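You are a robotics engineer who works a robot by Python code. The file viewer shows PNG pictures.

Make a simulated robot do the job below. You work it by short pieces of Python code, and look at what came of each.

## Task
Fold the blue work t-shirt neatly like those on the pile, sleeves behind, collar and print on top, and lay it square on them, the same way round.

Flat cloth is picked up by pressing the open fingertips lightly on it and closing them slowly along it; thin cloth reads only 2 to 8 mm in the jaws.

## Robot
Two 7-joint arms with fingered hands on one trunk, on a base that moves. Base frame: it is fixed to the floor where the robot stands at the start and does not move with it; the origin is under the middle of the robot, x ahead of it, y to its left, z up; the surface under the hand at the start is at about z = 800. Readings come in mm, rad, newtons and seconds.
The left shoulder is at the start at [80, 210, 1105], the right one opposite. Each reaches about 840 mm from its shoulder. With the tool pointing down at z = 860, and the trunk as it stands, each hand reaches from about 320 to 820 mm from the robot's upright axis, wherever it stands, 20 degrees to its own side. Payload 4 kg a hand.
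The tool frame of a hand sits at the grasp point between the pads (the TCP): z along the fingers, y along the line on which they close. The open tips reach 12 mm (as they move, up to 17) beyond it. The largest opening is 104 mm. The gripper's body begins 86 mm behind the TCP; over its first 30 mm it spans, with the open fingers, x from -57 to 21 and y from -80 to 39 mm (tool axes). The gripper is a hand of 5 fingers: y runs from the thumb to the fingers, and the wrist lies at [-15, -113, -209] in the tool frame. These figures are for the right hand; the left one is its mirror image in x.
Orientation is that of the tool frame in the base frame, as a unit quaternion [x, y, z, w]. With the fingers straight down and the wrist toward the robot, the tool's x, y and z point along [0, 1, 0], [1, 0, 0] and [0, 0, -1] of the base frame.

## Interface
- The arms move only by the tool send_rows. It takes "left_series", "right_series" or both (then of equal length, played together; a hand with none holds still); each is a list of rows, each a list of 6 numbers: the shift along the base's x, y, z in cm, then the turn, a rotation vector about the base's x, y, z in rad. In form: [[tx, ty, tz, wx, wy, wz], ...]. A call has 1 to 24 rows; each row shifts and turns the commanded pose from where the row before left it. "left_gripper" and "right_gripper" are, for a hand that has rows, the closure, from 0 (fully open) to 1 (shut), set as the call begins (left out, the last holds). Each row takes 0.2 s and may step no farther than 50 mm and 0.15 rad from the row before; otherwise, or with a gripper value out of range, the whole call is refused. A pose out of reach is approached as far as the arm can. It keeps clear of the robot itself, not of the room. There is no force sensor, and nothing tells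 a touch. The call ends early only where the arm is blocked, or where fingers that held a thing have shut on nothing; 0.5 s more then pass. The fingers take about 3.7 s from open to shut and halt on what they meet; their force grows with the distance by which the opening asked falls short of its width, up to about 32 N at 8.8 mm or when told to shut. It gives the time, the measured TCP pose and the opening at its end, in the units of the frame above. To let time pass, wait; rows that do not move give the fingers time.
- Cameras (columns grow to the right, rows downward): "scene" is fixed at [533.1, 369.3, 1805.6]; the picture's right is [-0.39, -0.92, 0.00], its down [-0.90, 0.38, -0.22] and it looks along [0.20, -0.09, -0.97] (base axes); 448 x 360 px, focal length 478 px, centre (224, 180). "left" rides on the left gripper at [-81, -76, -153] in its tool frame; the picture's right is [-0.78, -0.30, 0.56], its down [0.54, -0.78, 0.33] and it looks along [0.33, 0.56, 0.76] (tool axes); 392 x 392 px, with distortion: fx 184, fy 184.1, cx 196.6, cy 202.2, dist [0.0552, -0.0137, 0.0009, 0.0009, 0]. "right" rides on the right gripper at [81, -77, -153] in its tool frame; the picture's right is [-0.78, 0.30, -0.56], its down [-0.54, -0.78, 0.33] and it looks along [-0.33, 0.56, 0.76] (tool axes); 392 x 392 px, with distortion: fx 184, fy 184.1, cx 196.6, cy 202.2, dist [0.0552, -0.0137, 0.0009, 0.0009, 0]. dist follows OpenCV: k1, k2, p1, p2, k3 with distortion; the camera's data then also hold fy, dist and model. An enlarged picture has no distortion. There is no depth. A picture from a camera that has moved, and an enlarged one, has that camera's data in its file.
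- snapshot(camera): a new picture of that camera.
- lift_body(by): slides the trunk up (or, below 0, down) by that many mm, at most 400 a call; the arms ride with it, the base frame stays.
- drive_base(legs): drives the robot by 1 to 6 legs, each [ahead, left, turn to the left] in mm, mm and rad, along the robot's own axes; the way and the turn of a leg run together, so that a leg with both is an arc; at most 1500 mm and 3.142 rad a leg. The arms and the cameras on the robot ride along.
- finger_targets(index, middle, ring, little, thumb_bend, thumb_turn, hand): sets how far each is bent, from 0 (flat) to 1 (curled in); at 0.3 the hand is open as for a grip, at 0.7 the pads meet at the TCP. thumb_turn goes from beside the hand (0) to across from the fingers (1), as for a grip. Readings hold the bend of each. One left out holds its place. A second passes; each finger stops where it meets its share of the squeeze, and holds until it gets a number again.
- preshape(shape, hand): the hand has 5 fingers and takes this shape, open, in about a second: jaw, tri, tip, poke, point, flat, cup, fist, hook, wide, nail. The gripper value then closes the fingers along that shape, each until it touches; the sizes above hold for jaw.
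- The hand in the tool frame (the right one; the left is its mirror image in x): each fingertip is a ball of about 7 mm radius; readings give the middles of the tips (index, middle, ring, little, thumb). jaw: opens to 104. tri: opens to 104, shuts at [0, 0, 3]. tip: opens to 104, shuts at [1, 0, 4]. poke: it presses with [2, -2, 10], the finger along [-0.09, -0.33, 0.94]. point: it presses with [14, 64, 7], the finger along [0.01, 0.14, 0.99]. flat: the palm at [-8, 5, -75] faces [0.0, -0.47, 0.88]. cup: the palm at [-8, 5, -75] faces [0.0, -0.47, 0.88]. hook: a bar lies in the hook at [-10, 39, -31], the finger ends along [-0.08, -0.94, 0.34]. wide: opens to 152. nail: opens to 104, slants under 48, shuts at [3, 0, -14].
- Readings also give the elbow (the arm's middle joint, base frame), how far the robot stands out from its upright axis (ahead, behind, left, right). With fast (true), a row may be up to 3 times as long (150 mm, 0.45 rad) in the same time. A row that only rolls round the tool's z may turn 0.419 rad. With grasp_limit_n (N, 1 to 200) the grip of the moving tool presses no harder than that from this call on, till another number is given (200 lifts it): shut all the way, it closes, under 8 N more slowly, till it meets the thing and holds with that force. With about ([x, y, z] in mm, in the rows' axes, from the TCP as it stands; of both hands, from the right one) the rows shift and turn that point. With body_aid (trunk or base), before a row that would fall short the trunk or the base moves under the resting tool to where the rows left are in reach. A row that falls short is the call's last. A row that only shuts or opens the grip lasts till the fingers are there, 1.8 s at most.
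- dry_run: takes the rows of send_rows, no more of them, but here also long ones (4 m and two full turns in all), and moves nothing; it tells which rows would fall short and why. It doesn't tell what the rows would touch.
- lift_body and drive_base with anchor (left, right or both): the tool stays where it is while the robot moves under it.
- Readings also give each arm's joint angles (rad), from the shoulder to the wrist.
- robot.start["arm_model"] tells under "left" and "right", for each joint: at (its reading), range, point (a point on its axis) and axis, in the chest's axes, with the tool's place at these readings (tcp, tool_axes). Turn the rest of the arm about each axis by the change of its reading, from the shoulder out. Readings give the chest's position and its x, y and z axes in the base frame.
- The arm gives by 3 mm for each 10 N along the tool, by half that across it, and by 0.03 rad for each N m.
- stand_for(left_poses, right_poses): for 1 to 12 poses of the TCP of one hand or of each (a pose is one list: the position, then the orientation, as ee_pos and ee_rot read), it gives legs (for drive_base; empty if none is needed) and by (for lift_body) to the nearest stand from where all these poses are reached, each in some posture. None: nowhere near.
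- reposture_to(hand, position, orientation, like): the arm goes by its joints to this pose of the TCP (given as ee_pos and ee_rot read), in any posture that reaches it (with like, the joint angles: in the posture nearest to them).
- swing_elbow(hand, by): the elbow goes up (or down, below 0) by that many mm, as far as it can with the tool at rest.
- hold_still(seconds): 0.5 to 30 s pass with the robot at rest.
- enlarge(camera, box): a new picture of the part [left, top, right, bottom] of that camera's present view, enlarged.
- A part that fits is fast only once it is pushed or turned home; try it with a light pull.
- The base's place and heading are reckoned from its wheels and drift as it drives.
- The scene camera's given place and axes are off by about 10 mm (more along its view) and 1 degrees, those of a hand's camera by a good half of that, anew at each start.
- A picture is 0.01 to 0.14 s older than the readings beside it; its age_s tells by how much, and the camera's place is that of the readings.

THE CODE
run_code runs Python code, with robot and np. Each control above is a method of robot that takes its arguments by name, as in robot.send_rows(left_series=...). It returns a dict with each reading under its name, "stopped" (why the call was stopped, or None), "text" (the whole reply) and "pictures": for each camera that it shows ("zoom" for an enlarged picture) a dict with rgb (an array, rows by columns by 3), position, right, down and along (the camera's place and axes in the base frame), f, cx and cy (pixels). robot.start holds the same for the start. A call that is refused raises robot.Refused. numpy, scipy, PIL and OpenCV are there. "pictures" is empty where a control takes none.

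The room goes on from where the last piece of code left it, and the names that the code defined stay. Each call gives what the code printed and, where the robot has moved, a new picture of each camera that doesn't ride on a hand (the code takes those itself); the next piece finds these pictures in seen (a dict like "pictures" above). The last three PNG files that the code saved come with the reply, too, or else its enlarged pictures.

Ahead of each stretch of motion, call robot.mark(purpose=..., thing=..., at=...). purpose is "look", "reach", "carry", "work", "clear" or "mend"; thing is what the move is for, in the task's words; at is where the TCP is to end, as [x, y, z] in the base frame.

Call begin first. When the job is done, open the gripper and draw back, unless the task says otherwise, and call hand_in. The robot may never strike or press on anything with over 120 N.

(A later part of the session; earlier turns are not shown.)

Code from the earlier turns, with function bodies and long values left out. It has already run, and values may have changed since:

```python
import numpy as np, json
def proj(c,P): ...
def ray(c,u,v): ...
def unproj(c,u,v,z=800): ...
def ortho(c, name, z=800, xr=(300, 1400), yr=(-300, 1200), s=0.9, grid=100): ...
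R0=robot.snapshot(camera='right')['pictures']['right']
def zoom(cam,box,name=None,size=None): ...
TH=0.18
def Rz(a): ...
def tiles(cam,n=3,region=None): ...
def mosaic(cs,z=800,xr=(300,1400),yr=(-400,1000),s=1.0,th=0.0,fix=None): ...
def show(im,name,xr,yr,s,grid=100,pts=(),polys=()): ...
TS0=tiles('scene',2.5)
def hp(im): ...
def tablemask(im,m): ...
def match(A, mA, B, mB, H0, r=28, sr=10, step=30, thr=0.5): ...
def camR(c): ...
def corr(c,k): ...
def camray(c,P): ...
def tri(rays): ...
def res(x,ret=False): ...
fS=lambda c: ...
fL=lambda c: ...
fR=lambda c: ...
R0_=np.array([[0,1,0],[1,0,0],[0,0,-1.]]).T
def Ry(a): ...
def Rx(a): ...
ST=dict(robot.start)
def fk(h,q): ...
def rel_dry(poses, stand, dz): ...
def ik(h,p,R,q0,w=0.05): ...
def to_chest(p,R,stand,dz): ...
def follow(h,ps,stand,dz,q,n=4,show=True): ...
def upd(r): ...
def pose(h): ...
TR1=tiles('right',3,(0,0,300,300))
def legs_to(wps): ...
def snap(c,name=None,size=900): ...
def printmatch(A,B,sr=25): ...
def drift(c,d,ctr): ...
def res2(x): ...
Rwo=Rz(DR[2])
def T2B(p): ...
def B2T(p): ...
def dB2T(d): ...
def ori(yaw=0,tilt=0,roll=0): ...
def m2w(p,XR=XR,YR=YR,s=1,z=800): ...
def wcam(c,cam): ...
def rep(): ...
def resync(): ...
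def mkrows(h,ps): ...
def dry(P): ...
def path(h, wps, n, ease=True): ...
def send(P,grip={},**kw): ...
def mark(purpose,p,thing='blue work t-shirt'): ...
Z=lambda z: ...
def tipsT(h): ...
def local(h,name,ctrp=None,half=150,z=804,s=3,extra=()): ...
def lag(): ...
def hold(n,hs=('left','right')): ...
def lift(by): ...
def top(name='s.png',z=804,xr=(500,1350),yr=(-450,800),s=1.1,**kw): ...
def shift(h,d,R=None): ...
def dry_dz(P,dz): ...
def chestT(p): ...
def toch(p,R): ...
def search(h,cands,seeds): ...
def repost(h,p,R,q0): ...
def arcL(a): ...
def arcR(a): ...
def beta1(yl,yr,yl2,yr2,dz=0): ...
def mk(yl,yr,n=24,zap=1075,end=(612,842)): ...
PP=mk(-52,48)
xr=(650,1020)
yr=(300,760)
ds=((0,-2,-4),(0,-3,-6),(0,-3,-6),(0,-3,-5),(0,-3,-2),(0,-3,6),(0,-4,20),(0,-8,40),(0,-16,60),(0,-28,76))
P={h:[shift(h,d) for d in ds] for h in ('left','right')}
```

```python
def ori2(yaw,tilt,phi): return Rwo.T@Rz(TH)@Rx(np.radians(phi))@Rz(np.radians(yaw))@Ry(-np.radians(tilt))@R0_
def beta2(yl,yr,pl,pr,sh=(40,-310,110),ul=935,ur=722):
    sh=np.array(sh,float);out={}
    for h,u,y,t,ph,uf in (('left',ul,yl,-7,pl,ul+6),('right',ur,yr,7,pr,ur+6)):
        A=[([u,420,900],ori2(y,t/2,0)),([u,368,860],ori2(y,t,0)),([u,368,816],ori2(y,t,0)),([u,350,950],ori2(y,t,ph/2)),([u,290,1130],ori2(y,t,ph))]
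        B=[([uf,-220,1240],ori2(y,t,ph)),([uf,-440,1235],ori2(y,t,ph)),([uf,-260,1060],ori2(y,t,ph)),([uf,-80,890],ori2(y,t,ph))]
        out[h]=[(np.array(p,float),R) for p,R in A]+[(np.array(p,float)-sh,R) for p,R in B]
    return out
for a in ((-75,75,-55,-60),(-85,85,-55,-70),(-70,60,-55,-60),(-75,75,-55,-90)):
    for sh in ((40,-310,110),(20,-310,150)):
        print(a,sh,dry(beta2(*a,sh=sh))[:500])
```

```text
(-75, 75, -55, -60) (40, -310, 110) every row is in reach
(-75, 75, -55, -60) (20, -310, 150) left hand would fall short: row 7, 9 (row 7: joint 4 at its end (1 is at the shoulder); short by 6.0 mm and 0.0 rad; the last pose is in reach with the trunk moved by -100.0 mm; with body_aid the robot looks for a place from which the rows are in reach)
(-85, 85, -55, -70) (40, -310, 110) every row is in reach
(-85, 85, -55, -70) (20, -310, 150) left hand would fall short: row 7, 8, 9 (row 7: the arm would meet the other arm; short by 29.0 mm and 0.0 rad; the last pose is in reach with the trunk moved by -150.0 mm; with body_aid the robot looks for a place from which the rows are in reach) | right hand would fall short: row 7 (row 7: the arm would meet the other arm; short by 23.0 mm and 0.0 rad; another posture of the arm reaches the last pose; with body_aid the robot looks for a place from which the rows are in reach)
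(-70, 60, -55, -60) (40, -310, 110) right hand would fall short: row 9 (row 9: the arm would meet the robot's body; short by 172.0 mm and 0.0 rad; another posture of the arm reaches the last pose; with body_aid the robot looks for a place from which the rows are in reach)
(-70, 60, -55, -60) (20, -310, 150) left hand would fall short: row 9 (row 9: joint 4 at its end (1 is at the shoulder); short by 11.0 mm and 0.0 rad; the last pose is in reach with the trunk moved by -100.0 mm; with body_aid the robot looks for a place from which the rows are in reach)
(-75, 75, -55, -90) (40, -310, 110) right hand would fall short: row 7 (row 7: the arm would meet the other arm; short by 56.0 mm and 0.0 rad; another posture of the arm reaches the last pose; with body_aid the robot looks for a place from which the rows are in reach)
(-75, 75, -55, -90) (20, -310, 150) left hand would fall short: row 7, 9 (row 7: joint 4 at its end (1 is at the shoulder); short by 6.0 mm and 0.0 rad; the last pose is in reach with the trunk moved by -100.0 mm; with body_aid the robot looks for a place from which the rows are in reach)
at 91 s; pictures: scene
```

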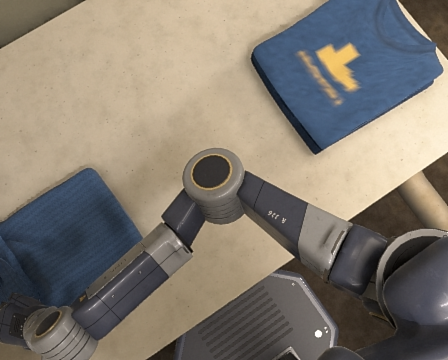

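```python
mark('reach',[935,367,816],'middle fold of the t-shirt')
P={'left':path('left',[([933,450,912],ori2(-70,-4,0)),([935,368,872],ori2(-78,-7,0))],10),'right':path('right',[([723,450,912],ori2(68,4,0)),([722,368,872],ori2(78,7,0))],10)}
d=dry(P);print(d)
if d.startswith('every'):
    send(P,grip={'left':0.63,'right':0.63});rep();lag()
    print(tipsT('left'),tipsT('right'))
    local('left','l.png',z=815,half=120,s=3.5);local('right','r.png',z=815,half=120,s=3.5);top(z=815,xr=(600,1100),yr=(200,750),s=2)
```

```text
every row is in reach
t 93.4 stopped None base [386.5 288.5] 0.1 chest z 1208.7
  left [934.9 367.6 872.2] z-ax [-0.03  0.12 -0.99] w 37.5 elbow [ 678.  606. 1026.] q [ 0.39  0.95 -0.98  1.15  1.16 -1.41 -0.87]
  right [721.  365.6 872.4] z-ax [ 0.03  0.12 -0.99] w 38.4 elbow [ 684.  -73. 1073.] q [ 0.53  1.08 -1.82  1.9   0.94 -0.75  0.13]
left: z 872.2 d [-0.1 -0.4  0.2] rot [ 2.  2. -4.] w 37.5 tipz [866.  865.2 869.3 881.  872.5]
right: z 872.4 d [-1.  -2.4  0.4] rot [-1. -3.  0.] w 38.4 tipz [871.4 871.6 875.3 888.9 867. ]
[[934.2 342.1 866. ]
 [951.3 345.3 865.2]
 [967.  347.1 869.3]
 [983.1 346.4 881. ]
 [929.1 394.4 872.5]] [[720.2 393.3 871.4]
 [737.6 389.9 871.6]
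 [751.9 385.9 875.3]
 [769.2 383.3 888.9]
 [715.8 339.2 867. ]]
at 93 s; pictures: scene, l.png, r.png, s.png
```

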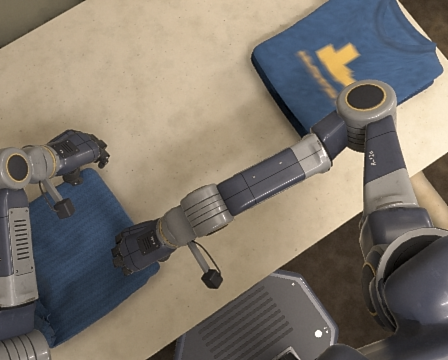

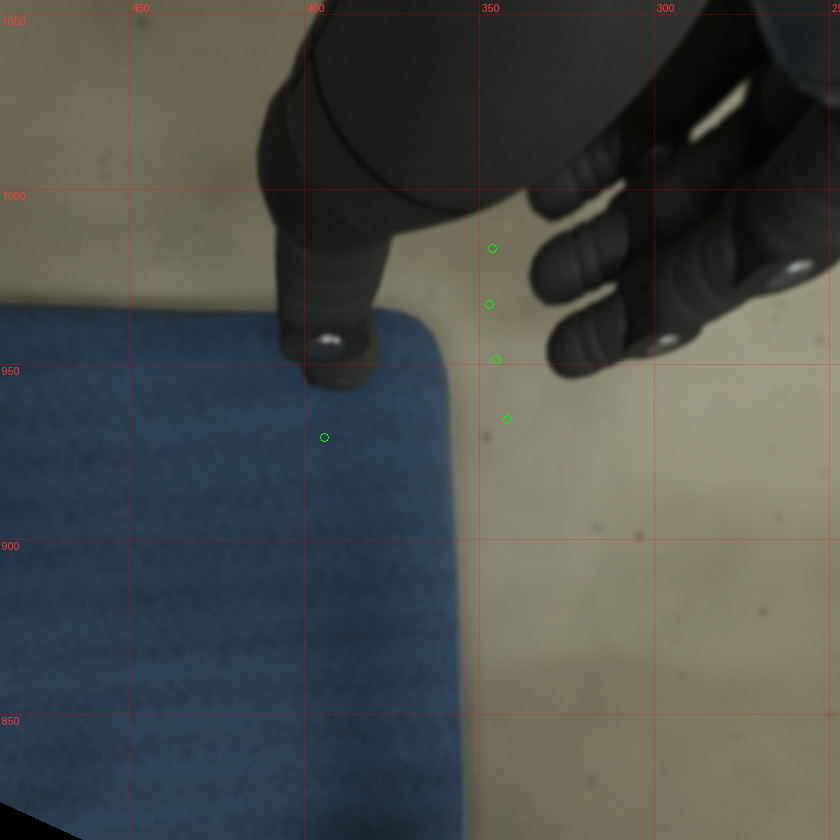

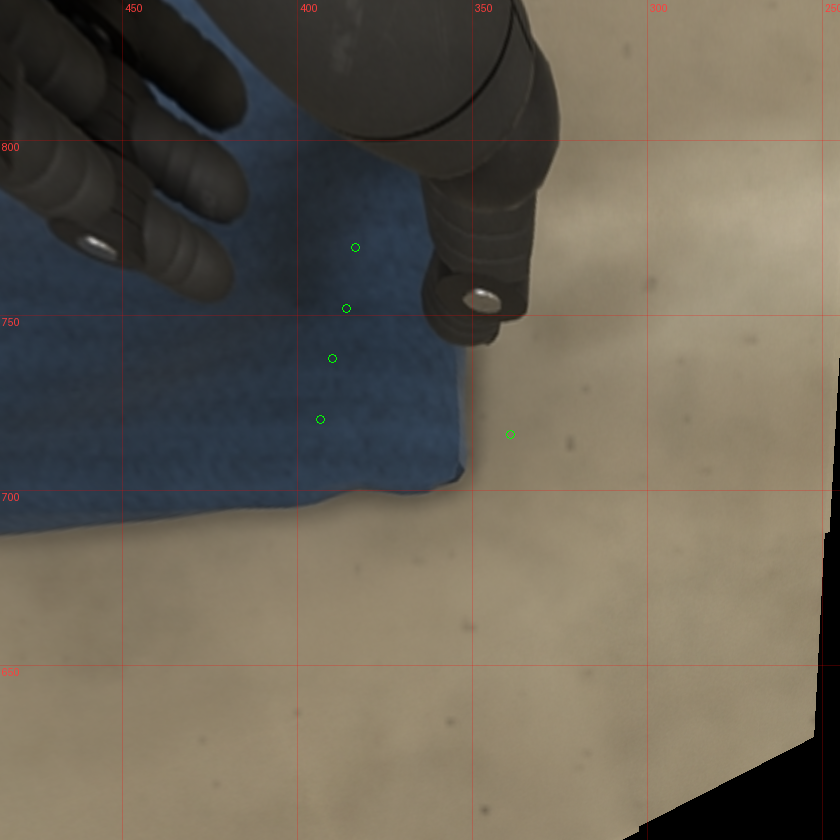

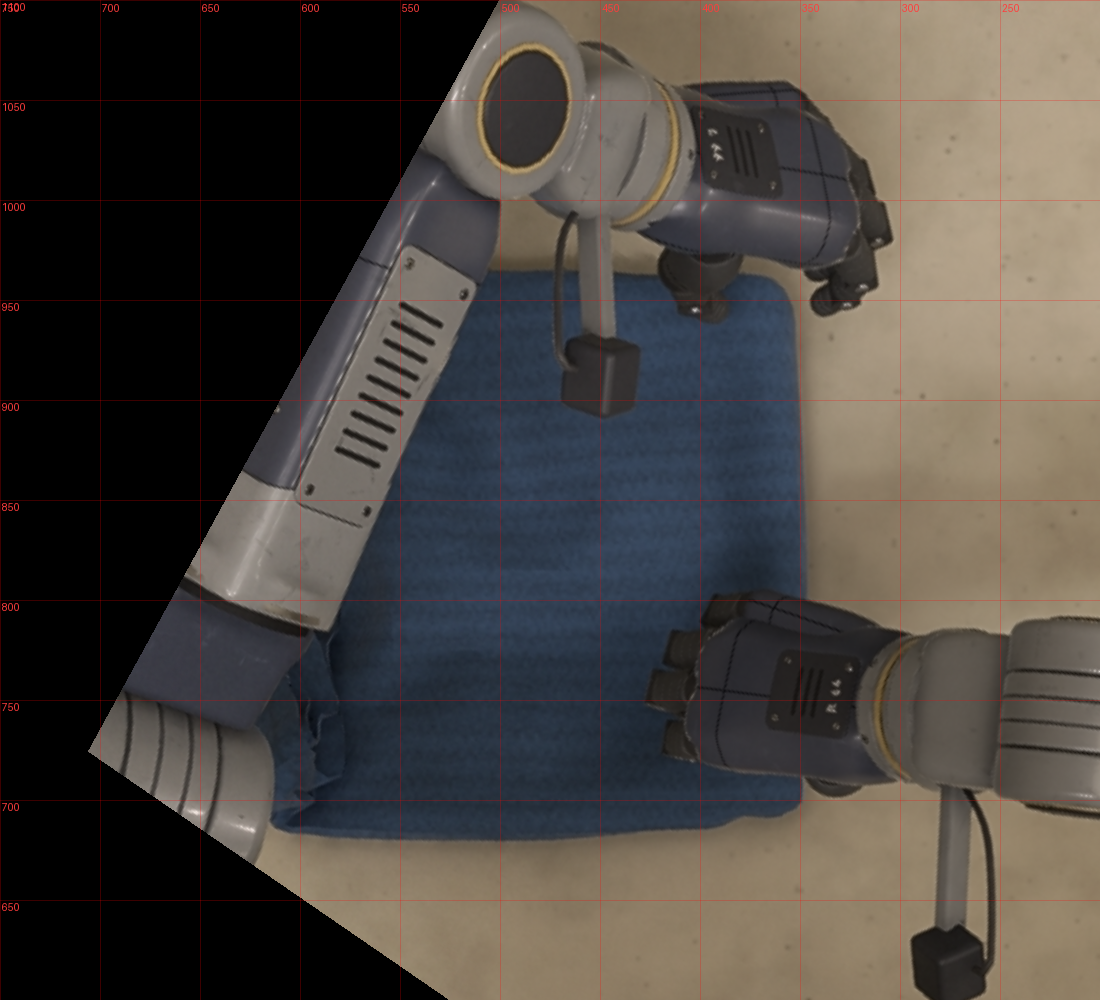

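```python
ML_=np.array([937,373,0.]);MR_=np.array([724,372,0.])
oL=ori2(-78,-8,0);oR=ori2(78,9,0)
P={'left':path('left',[(ML_+Z(840),oL),(ML_+Z(817),oL)],5)+[(ML_+Z(814),oL)],'right':path('right',[(MR_+Z(840),oR),(MR_+Z(817),oR)],5)+[(MR_+Z(814),oR)]}
send(P);lag()
zoom('left',[150,140,290,330],'l.png',800);zoom('right',[110,150,270,340],'r.png',800);
```

```text
left: z 816.1 d [ 0.1 -1.7  2.1] rot [-5. -2. -6.] w 38.1 tipz [809.6 808.9 813.  824.7 816.7]
right: z 816.7 d [-1.7 -2.4  2.7] rot [ 1. -1.  0.] w 38.9 tipz [816.6 818.7 820.5 834.  810.3]
at 95 s; pictures: scene, l.png, r.png
```

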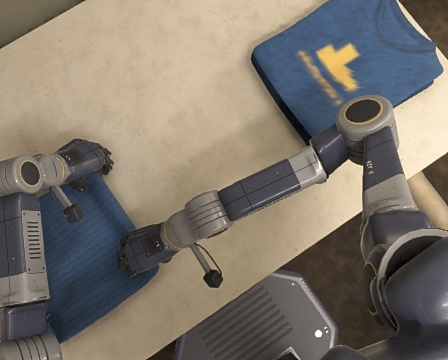

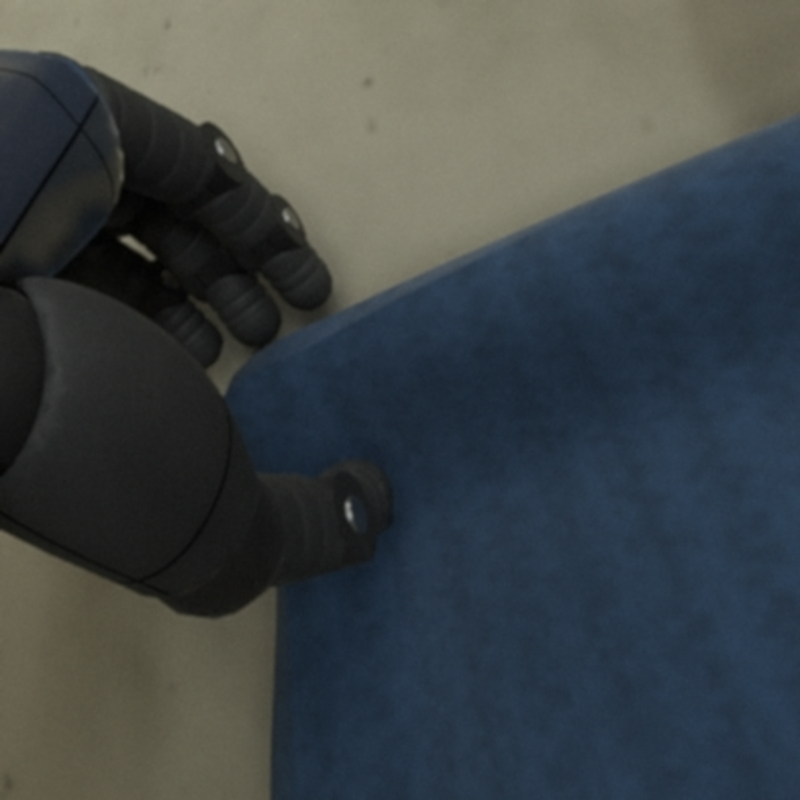

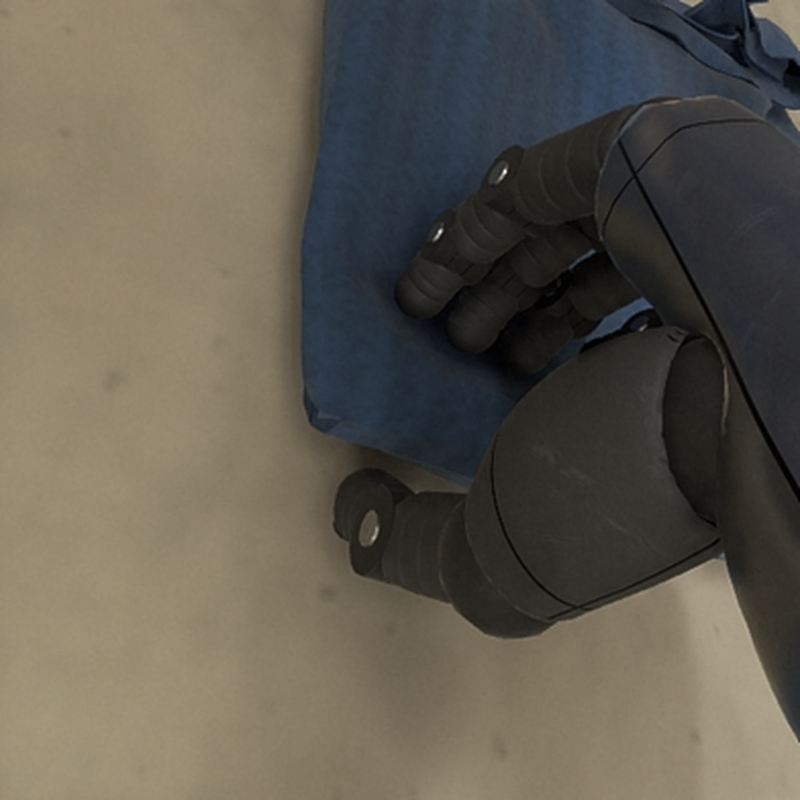

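```python
st=((3,11,814),(8,15,814.5),(12,18,815),(13,19,815),(13,19,815),(13,19,815),(13,19,815),(13,19,815))
P={'left':[(ML_+[-0.2*d,d,z],ori2(-78,-t+1,0)) for d,t,z in st],'right':[(MR_+[0.2*d,d,z],ori2(78,t,0)) for d,t,z in st]}
d=dry(P);print(d)
if d.startswith('every'):
    send(P,grip={'left':1,'right':1});lag();print(ST['left_fingertips'],ST['right_fingertips'])
    zoom('left',[150,140,290,330],'l.png',800);zoom('right',[110,150,270,340],'r.png',800)
```

```text
every row is in reach
left: z 816.3 d [-0.5 -0.5  1.3] rot [1. 1. 3.] w 0.0 tipz [810.2 810.2 814.6 828.4 816.1]
right: z 818.6 d [-1.3 -1.9  3.6] rot [ 6. -2.  2.] w 0.0 tipz [815.8 816.5 817.5 830.6 811.5]
[[-5.8, 5.3, 4.7], [13.5, 4.3, 5.0], [26.7, 0.3, 1.7], [42.7, 0.9, -13.1], [2.0, -13.0, 4.4]] [[5.2, 5.5, 4.9], [-12.9, 5.6, 4.2], [-28.1, 2.8, 2.2], [-42.4, 1.7, -12.1], [-0.8, -12.6, 3.1]]
at 99 s; pictures: scene, l.png, r.png
```

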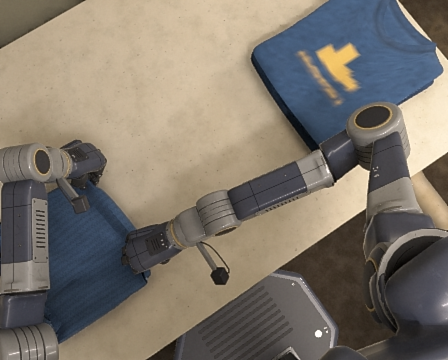

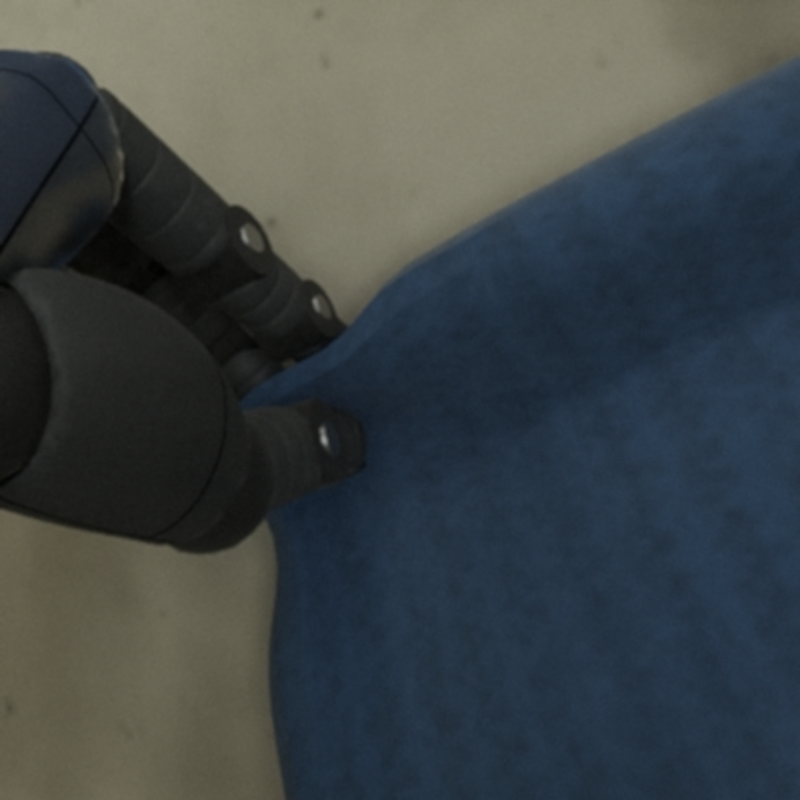

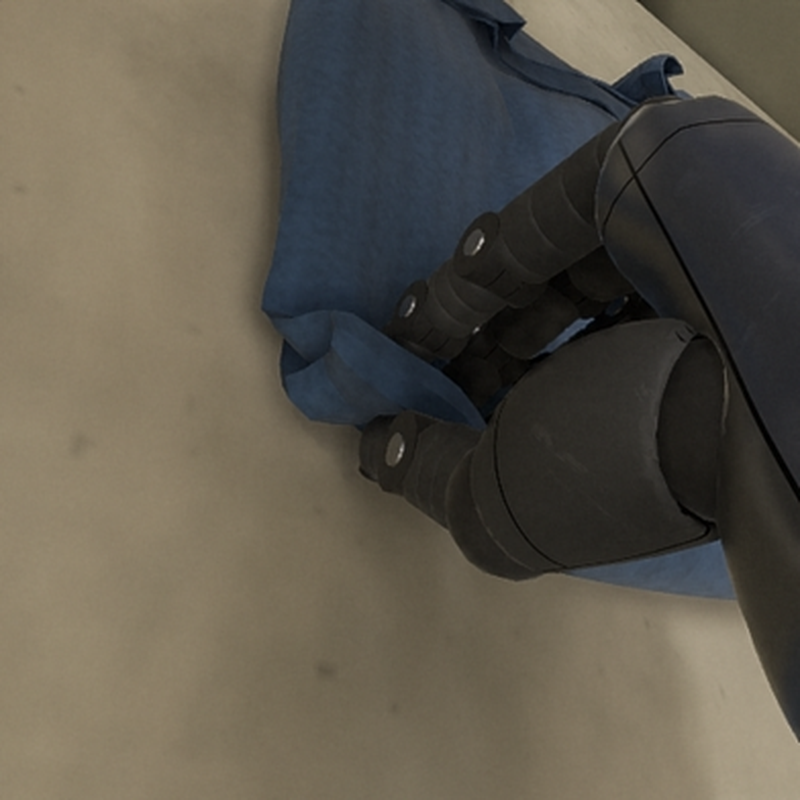

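```python
mark('carry',[940,-80,890],'folded t-shirt')
oL=lambda ph:ori2(-78,-7,ph);oR=lambda ph:ori2(78,7,ph)
P={'left':path('left',[([935,385,860],oL(-5)),([935,365,970],oL(-38))],10),'right':path('right',[([725,385,860],oR(-5)),([724,365,970],oR(-40))],10)}
d=dry(P);print(d)
if d.startswith('every'):
    send(P);rep();lag()
    snap('left','l.png');snap('right','r.png');zoom('scene',[0,130,250,360],'s.png',1000)
```

```text
every row is in reach
t 102.5 stopped None base [386.5 288.5] 0.1 chest z 1208.4
  left [935.1 364.6 969.7] z-ax [-0.03 -0.52 -0.85] w 0.0 elbow [ 646.  615. 1000.] q [ 0.51  0.85 -0.68  1.13  1.64 -1.46 -1.11]
  right [723.4 363.4 970.6] z-ax [ 0.03 -0.55 -0.84] w 0.0 elbow [ 763.   87. 1191.] q [-0.09  1.51 -1.51  1.61  1.36 -1.59  0.28]
left: z 969.7 d [ 0.1 -0.4 -0.3] rot [-2.  1. -3.] w 0.0 tipz [969.6 966.7 964.9 975.8 961.3]
right: z 970.6 d [-0.6 -1.6  0.6] rot [-0. -2.  0.] w 0.0 tipz [963.4 966.5 976.1 985.6 974.2]
at 103 s; pictures: scene, l.png, r.png, s.png
```

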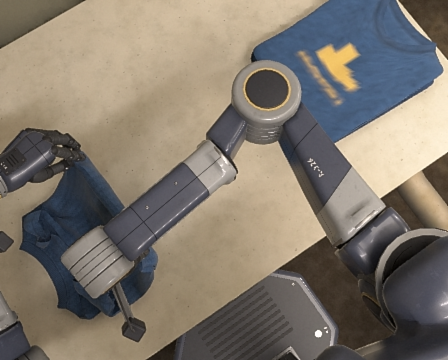

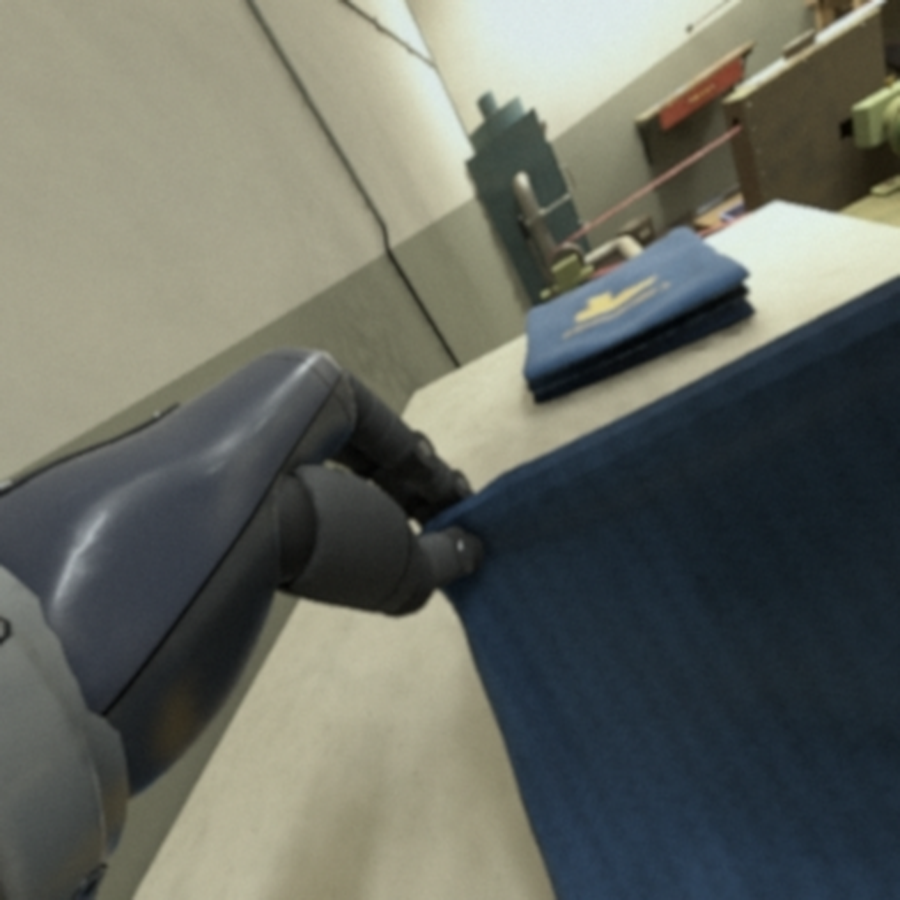

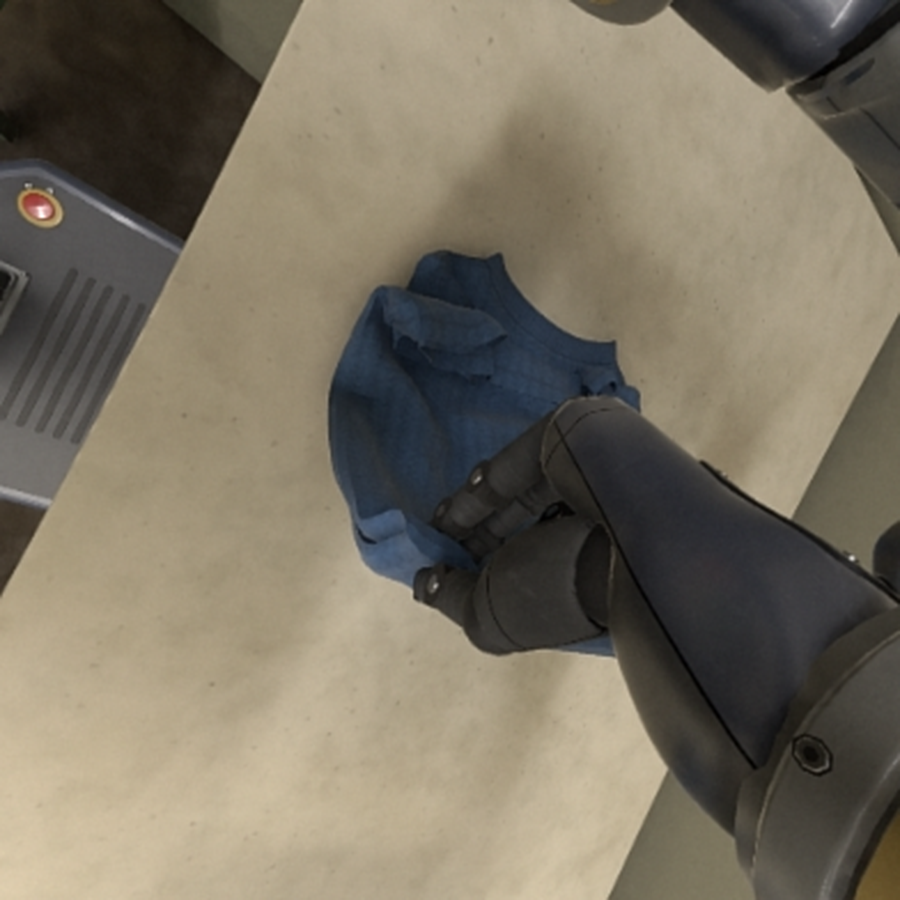

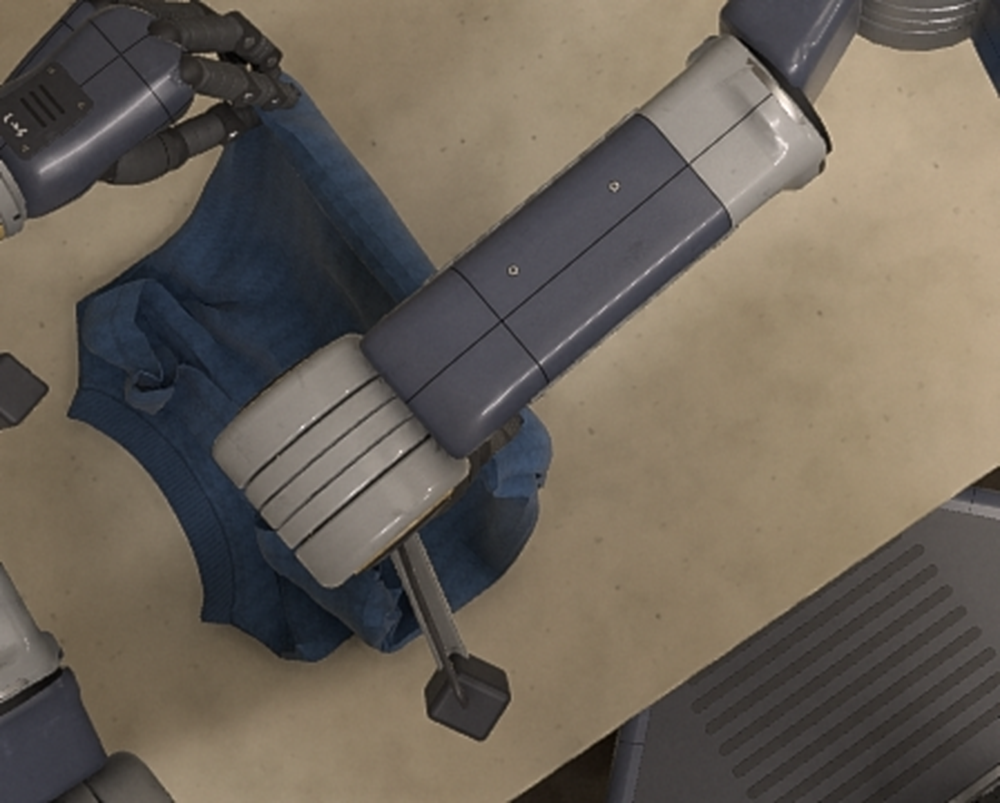

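```python
P={'left':path('left',[([925,330,1060],oL(-50)),([905,290,1130],oL(-55))],10),'right':path('right',[([714,330,1060],oR(-54)),([694,290,1130],oR(-60))],10)}
sh=np.array([40,-310,110.])
ext={h:[(np.array(p,float)-sh,R) for p,R in (([uf,-220,1240],o),([uf,-440,1235],o),([uf,-260,1060],o),([uf,-80,890],o))] for h,uf,o in (('left',944,oL(-55)),('right',733,oR(-60)))}
d=dry({h:P[h]+ext[h] for h in P});print(d)
```

```text
left hand would fall short: row 12 (row 12: the arm would meet the other arm; short by 22.0 mm and 0.0 rad; another posture of the arm reaches the last pose; with body_aid the robot looks for a place from which the rows are in reach) | right hand would fall short: row 11, 12 (row 11: the arm would meet the robot's body; short by 75.0 mm and 0.0 rad; another posture of the arm reaches the last pose; with body_aid the robot looks for a place from which the rows are in reach)
at 103 s; pictures: scene
```

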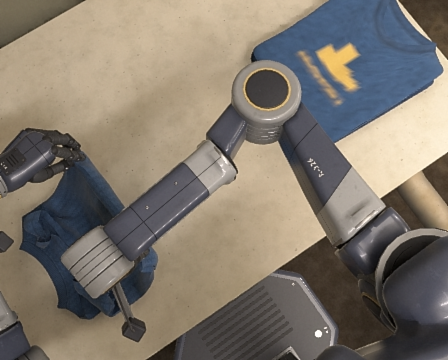

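```python
def basepose():
    b=ST['robot x, y, heading'];p=B2T([b[0],b[1],0]);return p,b[2]+np.arctan2(Rwo[1,0],Rwo[0,0])-TH
def emu(ps,stand,dz):
    # poses (table frame) as they would be if the base stood at 'stand', expressed for the present base
    p0,h0=basepose();a=h0-np.radians(stand[2]);out=[]
    for p,R in ps:
        q=Rz(a)@(np.array(p,float)-[stand[0],stand[1],0])+[p0[0],p0[1],-dz];out.append((q,Rz(a)@R))
    return out
def plan(stand,dz,yr_top,pr_top,pl_top=-55,yr_end=78,pr_end=-60):
    P={'left':[(np.array(p,float),o) for p,o in (([935,330,1060],oL(-50)),([935,290,1240-dz],oL(-55)))],'right':[(np.array(p,float),o) for p,o in (([724,330,1060],oR(-54)),([724,290,1240-dz],oR(-60)))]}
    L=[([944,-150,1240],oL(-55)),([944,-300,1240],oL(pl_top)),([944,-440,1235],oL(pl_top)),([944,-350,1150],oL(pl_top)),([944,-260,1060],oL(-55)),([944,-170,975],oL(-55)),([944,-80,890],oL(-55))]
    R=[([733,-150,1240],oR(-60)),([733,-300,1240],ori2(yr_top,7,pr_top)),([733,-440,1235],ori2(yr_top,7,pr_top)),([733,-350,1150],ori2(yr_top,7,pr_top)),([733,-260,1060],ori2((yr_top+yr_end)/2,7,(pr_top+pr_end)/2)),([733,-170,975],ori2(yr_end,7,pr_end)),([733,-80,890],ori2(yr_end,7,pr_end))]
    P['left']+=emu(L,stand,dz);P['right']+=emu(R,stand,dz);return P
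import re
def brief(t): return ' | '.join(re.sub(r' rad;.*','',s).replace('hand would fall short','') for s in t.split(' | '))
for stand in ((386,-20,0),(386,-20,-15),(350,-20,-20),(410,-20,-10)):
    for dz in (110,170):
        for yt,pt in ((78,-60),(55,-45)):
            print(stand,dz,yt,pt,brief(dry(plan(stand,dz,yt,pt))))
```

```text
(386, -20, 0) 110 78 -60 left : row 5, 6, 9 (row 5: the arm would meet the other arm; short by 45.0 mm and 0.0 | right : row 4, 5 (row 4: the arm would meet the robot's body; short by 134.0 mm and 0.0
(386, -20, 0) 110 55 -45 left : row 5, 6, 9 (row 5: joint 4 at its end (1 is at the shoulder); short by 36.0 mm and 0.0 | right : row 4, 5, 6 (row 4: the arm would meet the robot's body; short by 123.0 mm and 0.401
(386, -20, 0) 170 78 -60 left : row 5, 6, 8, 9 (row 5: joint 4 at its end (1 is at the shoulder); short by 46.0 mm and 0.0
(386, -20, 0) 170 55 -45 left : row 5, 6, 8, 9 (row 5: joint 4 at its end (1 is at the shoulder); short by 46.0 mm and 0.0
(386, -20, -15) 110 78 -60 every row is in reach
(386, -20, -15) 110 55 -45 every row is in reach
(386, -20, -15) 170 78 -60 left : row 9 (row 9: joint 4 at its end (1 is at the shoulder); short by 11.0 mm and 0.0
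(386, -20, -15) 170 55 -45 left : row 9 (row 9: joint 4 at its end (1 is at the shoulder); short by 11.0 mm and 0.0
(350, -20, -20) 110 78 -60 every row is in reach
(350, -20, -20) 110 55 -45 every row is in reach
(350, -20, -20) 170 78 -60 left : row 9 (row 9: joint 4 at its end (1 is at the shoulder); short by 42.0 mm and 0.0
(350, -20, -20) 170 55 -45 left : row 9 (row 9: joint 4 at its end (1 is at the shoulder); short by 42.0 mm and 0.0
(410, -20, -10) 110 78 -60 right : row 4, 5, 6 (row 4: the arm would meet the robot's body; short by 50.0 mm and 0.0
(410, -20, -10) 110 55 -45 every row is in reach
(410, -20, -10) 170 78 -60 every row is in reach
(410, -20, -10) 170 55 -45 every row is in reach
at 103 s; pictures: scene
```

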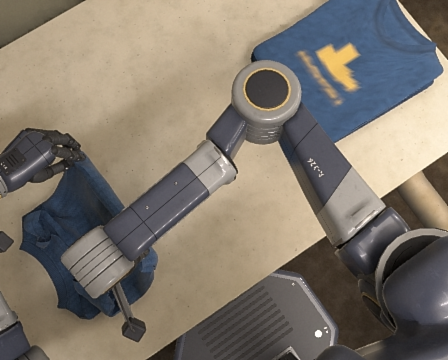

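```python
stand=(395,-20,-17);d=dry(plan(stand,130,70,-55));print(brief(d))
P={'left':path('left',[([935,335,1045],oL(-49)),([935,295,1110],oL(-55))],9),'right':path('right',[([724,335,1045],oR(-53)),([724,295,1110],oR(-60))],9)}
d2=dry(P);print(d2)
if d.startswith('every') and d2.startswith('every'):
    send(P);lift(130);rep();lag()
    snap('left','l.png');snap('right','r.png');snap('scene','s.png',1200)
```

```text
every row is in reach
every row is in reach
t 107.8 stopped None base [386.5 288.5] 0.1 chest z 1338.1
  left [ 935.9  294.7 1238.9] z-ax [-0.03 -0.74 -0.67] w 0.0 elbow [ 676.  593. 1148.] q [ 0.37  0.94 -0.56  1.22  1.83 -1.33 -0.9 ]
  right [ 722.7  292.7 1239.3] z-ax [ 0.02 -0.8  -0.6 ] w 0.0 elbow [ 747.   93. 1437.] q [-0.12  1.91 -1.5   1.5   1.77 -1.96  0.18]
left: z 1238.9 d [ 0.9 -0.3 -1.1] rot [ 2.  2. -4.] w 0.0 tipz [1241.4 1238.  1233.4 1241.  1228.7]
right: z 1239.3 d [-1.3 -2.3 -0.7] rot [-1.  2. -2.] w 0.0 tipz [1232.4 1236.5 1246.  1252.8 1247.9]
at 108 s; pictures: scene, l.png, r.png, s.png
```

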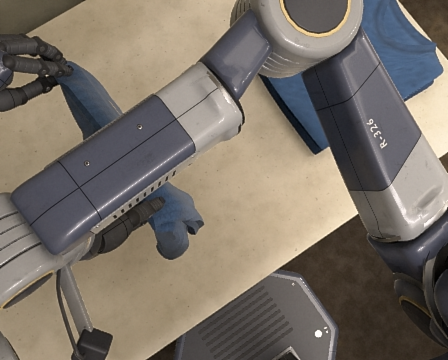

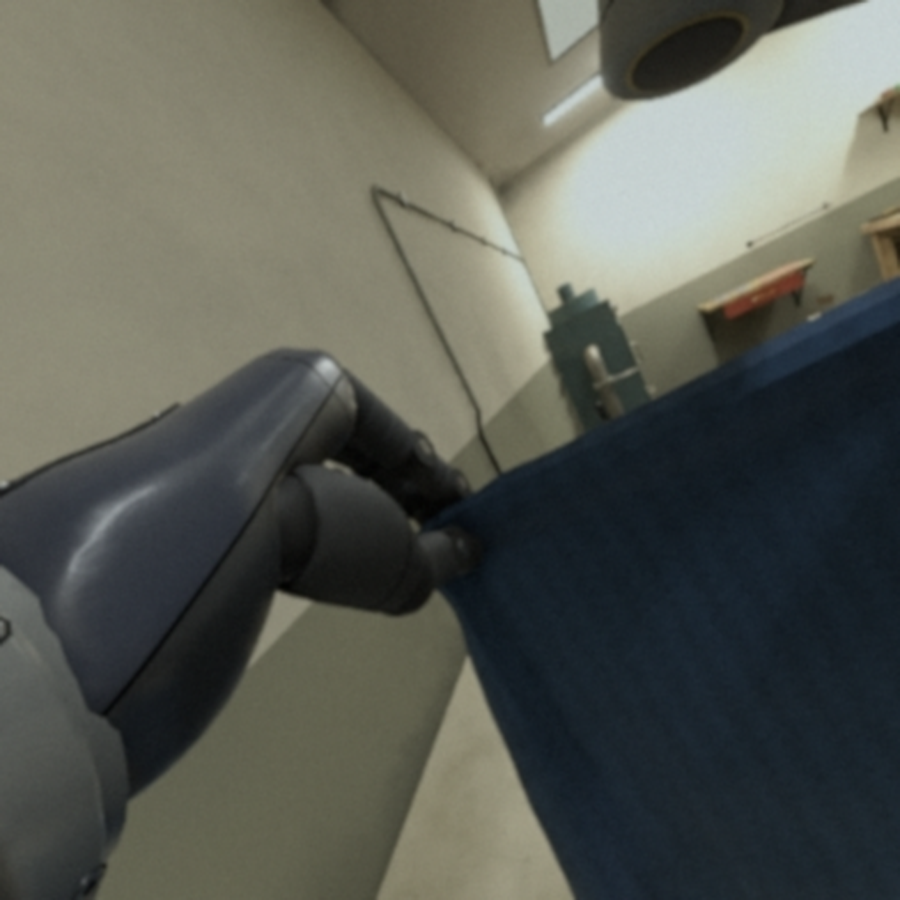

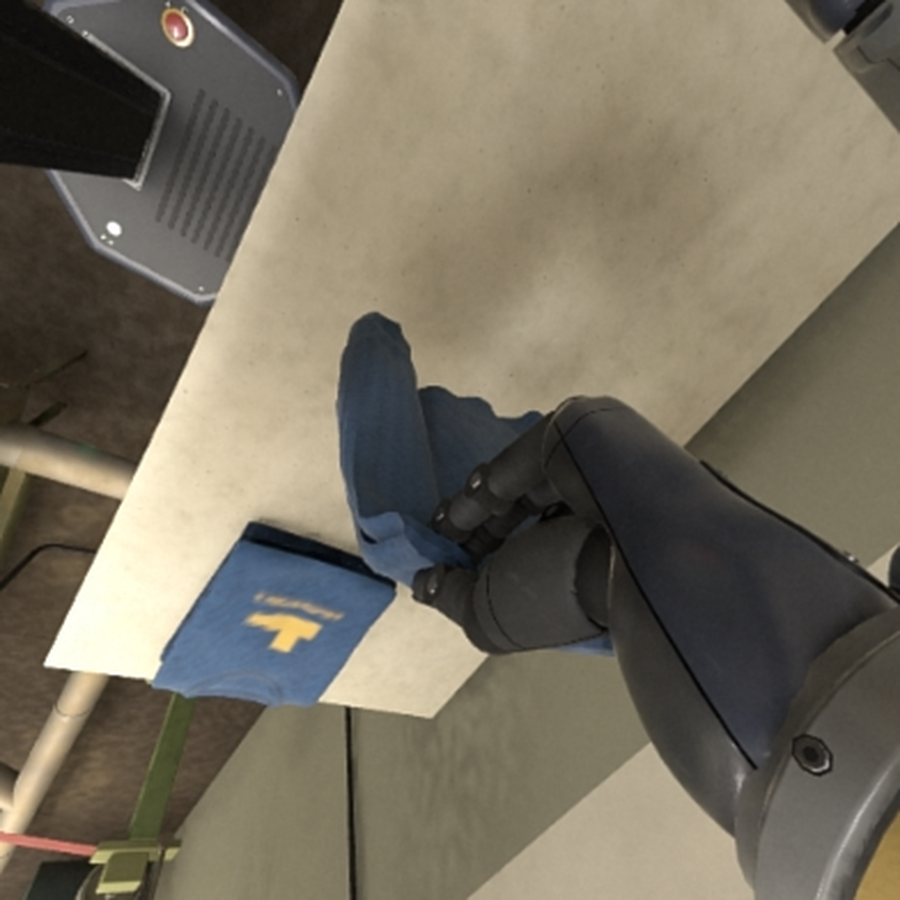

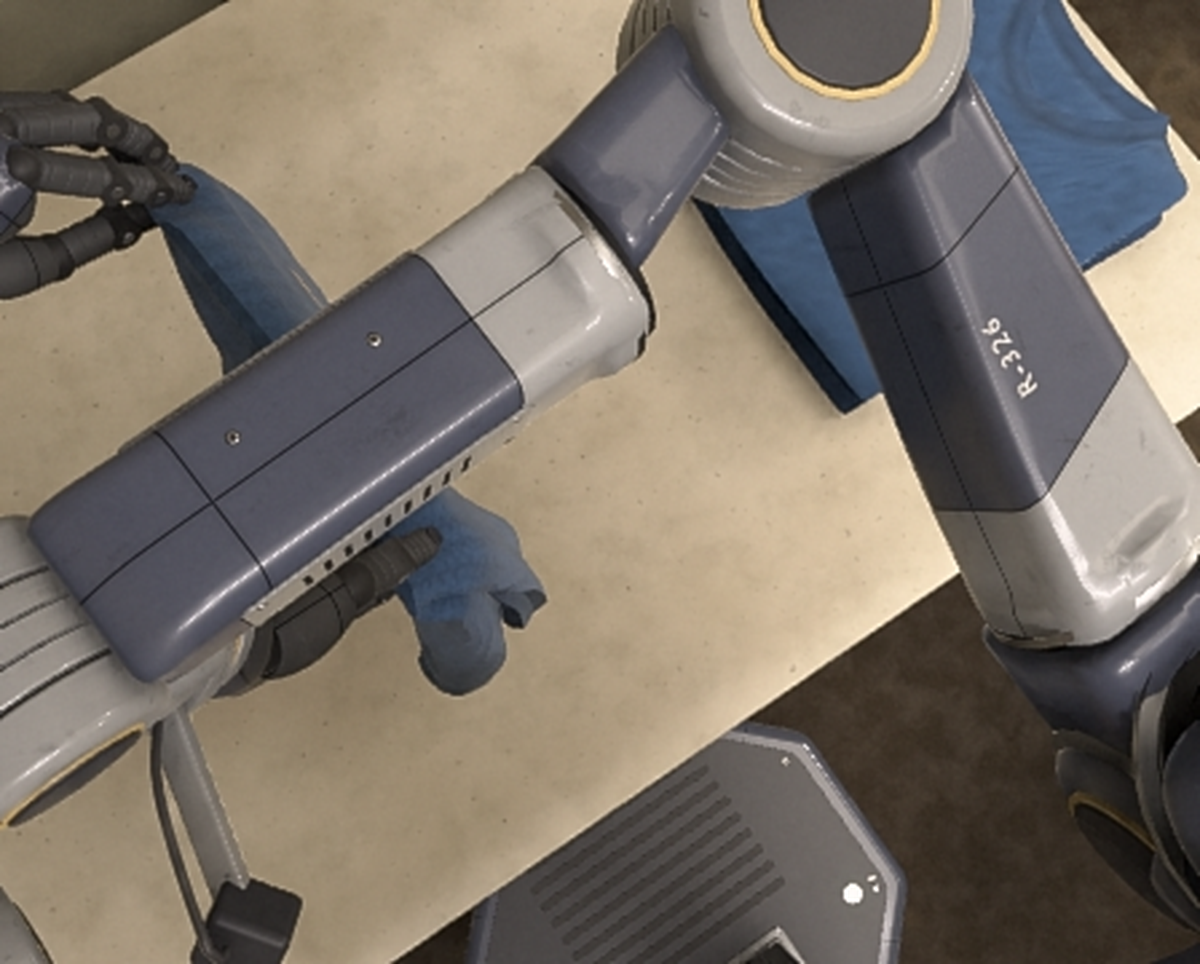

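```python
TR4=tiles('right',3,(0,0,200,392))
xr=(-100,900);yr=(-800,650)
def octo(stand,r=285):
    return [(stand[0]+r*np.cos(a),stand[1]+r*np.sin(a)) for a in np.linspace(0,2*np.pi,33)]
im,m=mosaic(TR4,z=0,xr=xr,yr=yr,s=0.7,th=TH,fix=lambda q:wcam(q,'right'));show(np.clip(im*1.8,0,255).astype(np.uint8),'r.png',xr,yr,0.7,grid=100,polys=[octo((395,-20)),octo((386,289))])
im,m=mosaic(TR1,z=0,xr=xr,yr=yr,s=0.7,th=TH,fix=fR);im2,m2=mosaic([R0],z=0,xr=xr,yr=yr,s=0.7,th=TH,fix=fR);show(np.clip(im2*1.8,0,255).astype(np.uint8),'r0.png',xr,yr,0.7,grid=100,polys=[octo((395,-20))])
im,m=mosaic(TS0,z=0,xr=xr,yr=yr,s=0.7,th=TH,fix=fS);show(np.clip(im*1.8,0,255).astype(np.uint8),'s.png',xr,yr,0.7,grid=100,polys=[octo((395,-20))])
```

```text
at 111 s; pictures: r.png, r0.png, s.png
```

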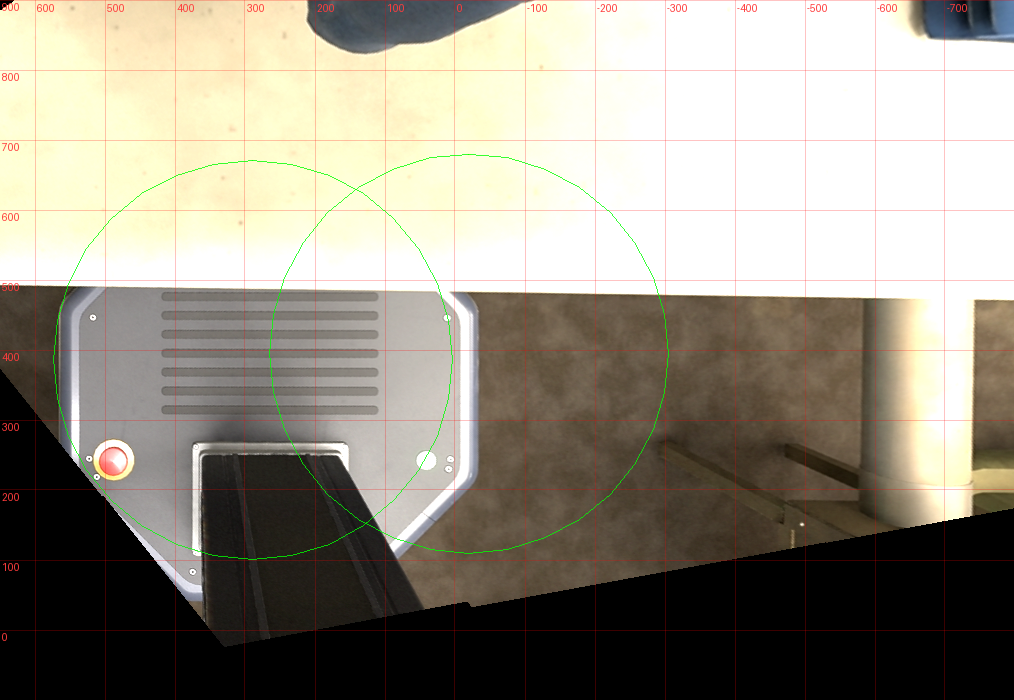

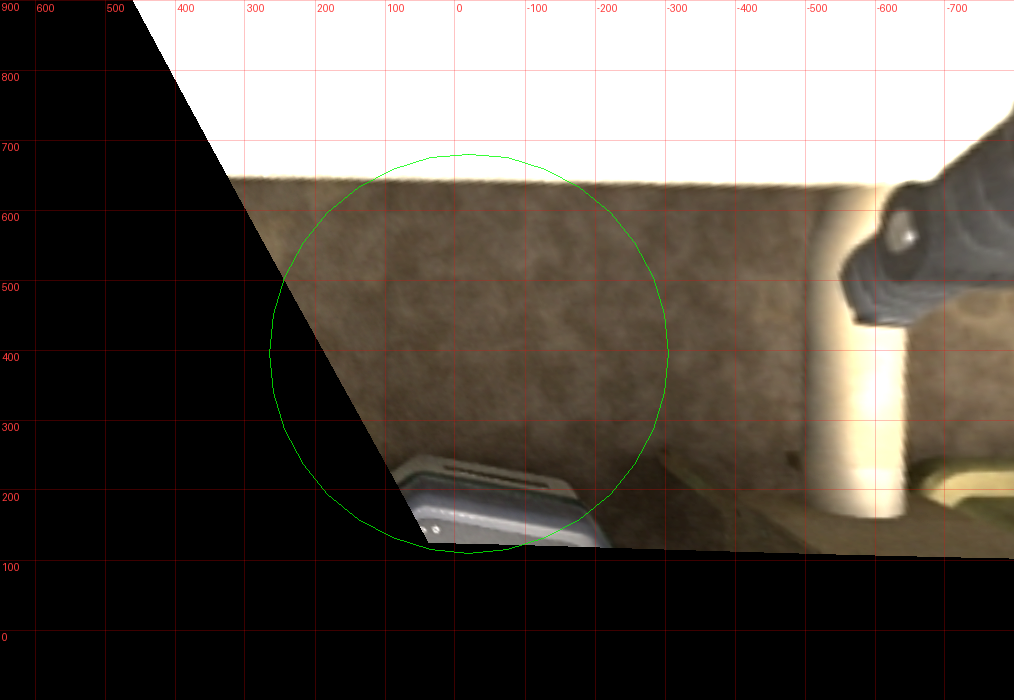

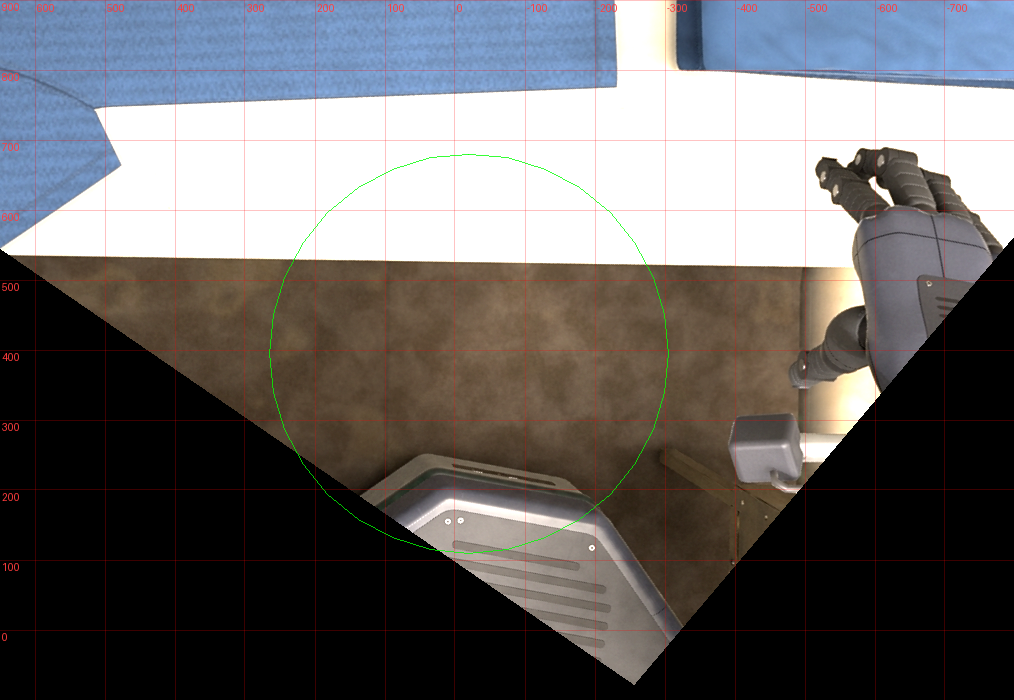

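```python
def plan3(stand,yr_top=70,pr_top=-55):
    L=[([944,-300,1235],oL(-55)),([944,-435,1205],oL(-55)),([944,-350,1130],oL(-55)),([944,-260,1045],oL(-55)),([944,-170,960],oL(-55)),([944,-85,885],oL(-55))]
    R=[([733,-300,1235],ori2(yr_top,7,pr_top)),([733,-435,1205],ori2(yr_top,7,pr_top)),([733,-350,1130],ori2(yr_top,7,pr_top)),([733,-260,1045],oR(-58)),([733,-170,960],oR(-60)),([733,-85,885],oR(-60))]
    return {'left':emu(L,stand,0),'right':emu(R,stand,0)}
good=None
for stand in ((405,0,-19),(405,0,-22),(400,-5,-18),(415,-5,-16)):
    d=dry(plan3(stand));print(stand,brief(d))
    if d.startswith('every') and good is None: good=stand
def legs_to(wps):
    p,h=basepose();legs=[]
    for (u,v,a) in wps:
        a=np.radians(a);d=(Rz(-h)@np.array([u-p[0],v-p[1],0]))[:2];th=a-h
        V=np.eye(2) if abs(th)<1e-6 else np.array([[np.sin(th),-(1-np.cos(th))],[1-np.cos(th),np.sin(th)]])/th
        l=np.linalg.solve(V,d);legs.append([float(l[0]),float(l[1]),float(th)]);p,h=np.array([u,v,0.]),a
    return legs
if good:
    lg=legs_to([good]);print(lg)
    upd(robot.drive_base(legs=lg));resync();rep()
    snap('left','l.png');snap('right','r.png')
```

```text
(405, 0, -19) every row is in reach
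(405, 0, -22) every row is in reach
(400, -5, -18) every row is in reach
(415, -5, -16) every row is in reach
[[65.85800479490031, -282.84446934882385, -0.33346959166242307]]
t 113.9 stopped None base [399.3   0.8] -18.3 chest z 1338.1
  left [ 924.1 -172.5 1239.5] z-ax [-0.26 -0.7  -0.67] w 0.0 elbow [ 773.  194. 1147.] q [ 0.37  0.94 -0.56  1.23  1.83 -1.32 -0.9 ]
  right [ 721.8 -107.  1240. ] z-ax [-0.23 -0.76 -0.6 ] w 0.0 elbow [ 681. -301. 1437.] q [-0.12  1.91 -1.5   1.5   1.77 -1.96  0.18]
at 114 s; pictures: scene, l.png, r.png
```

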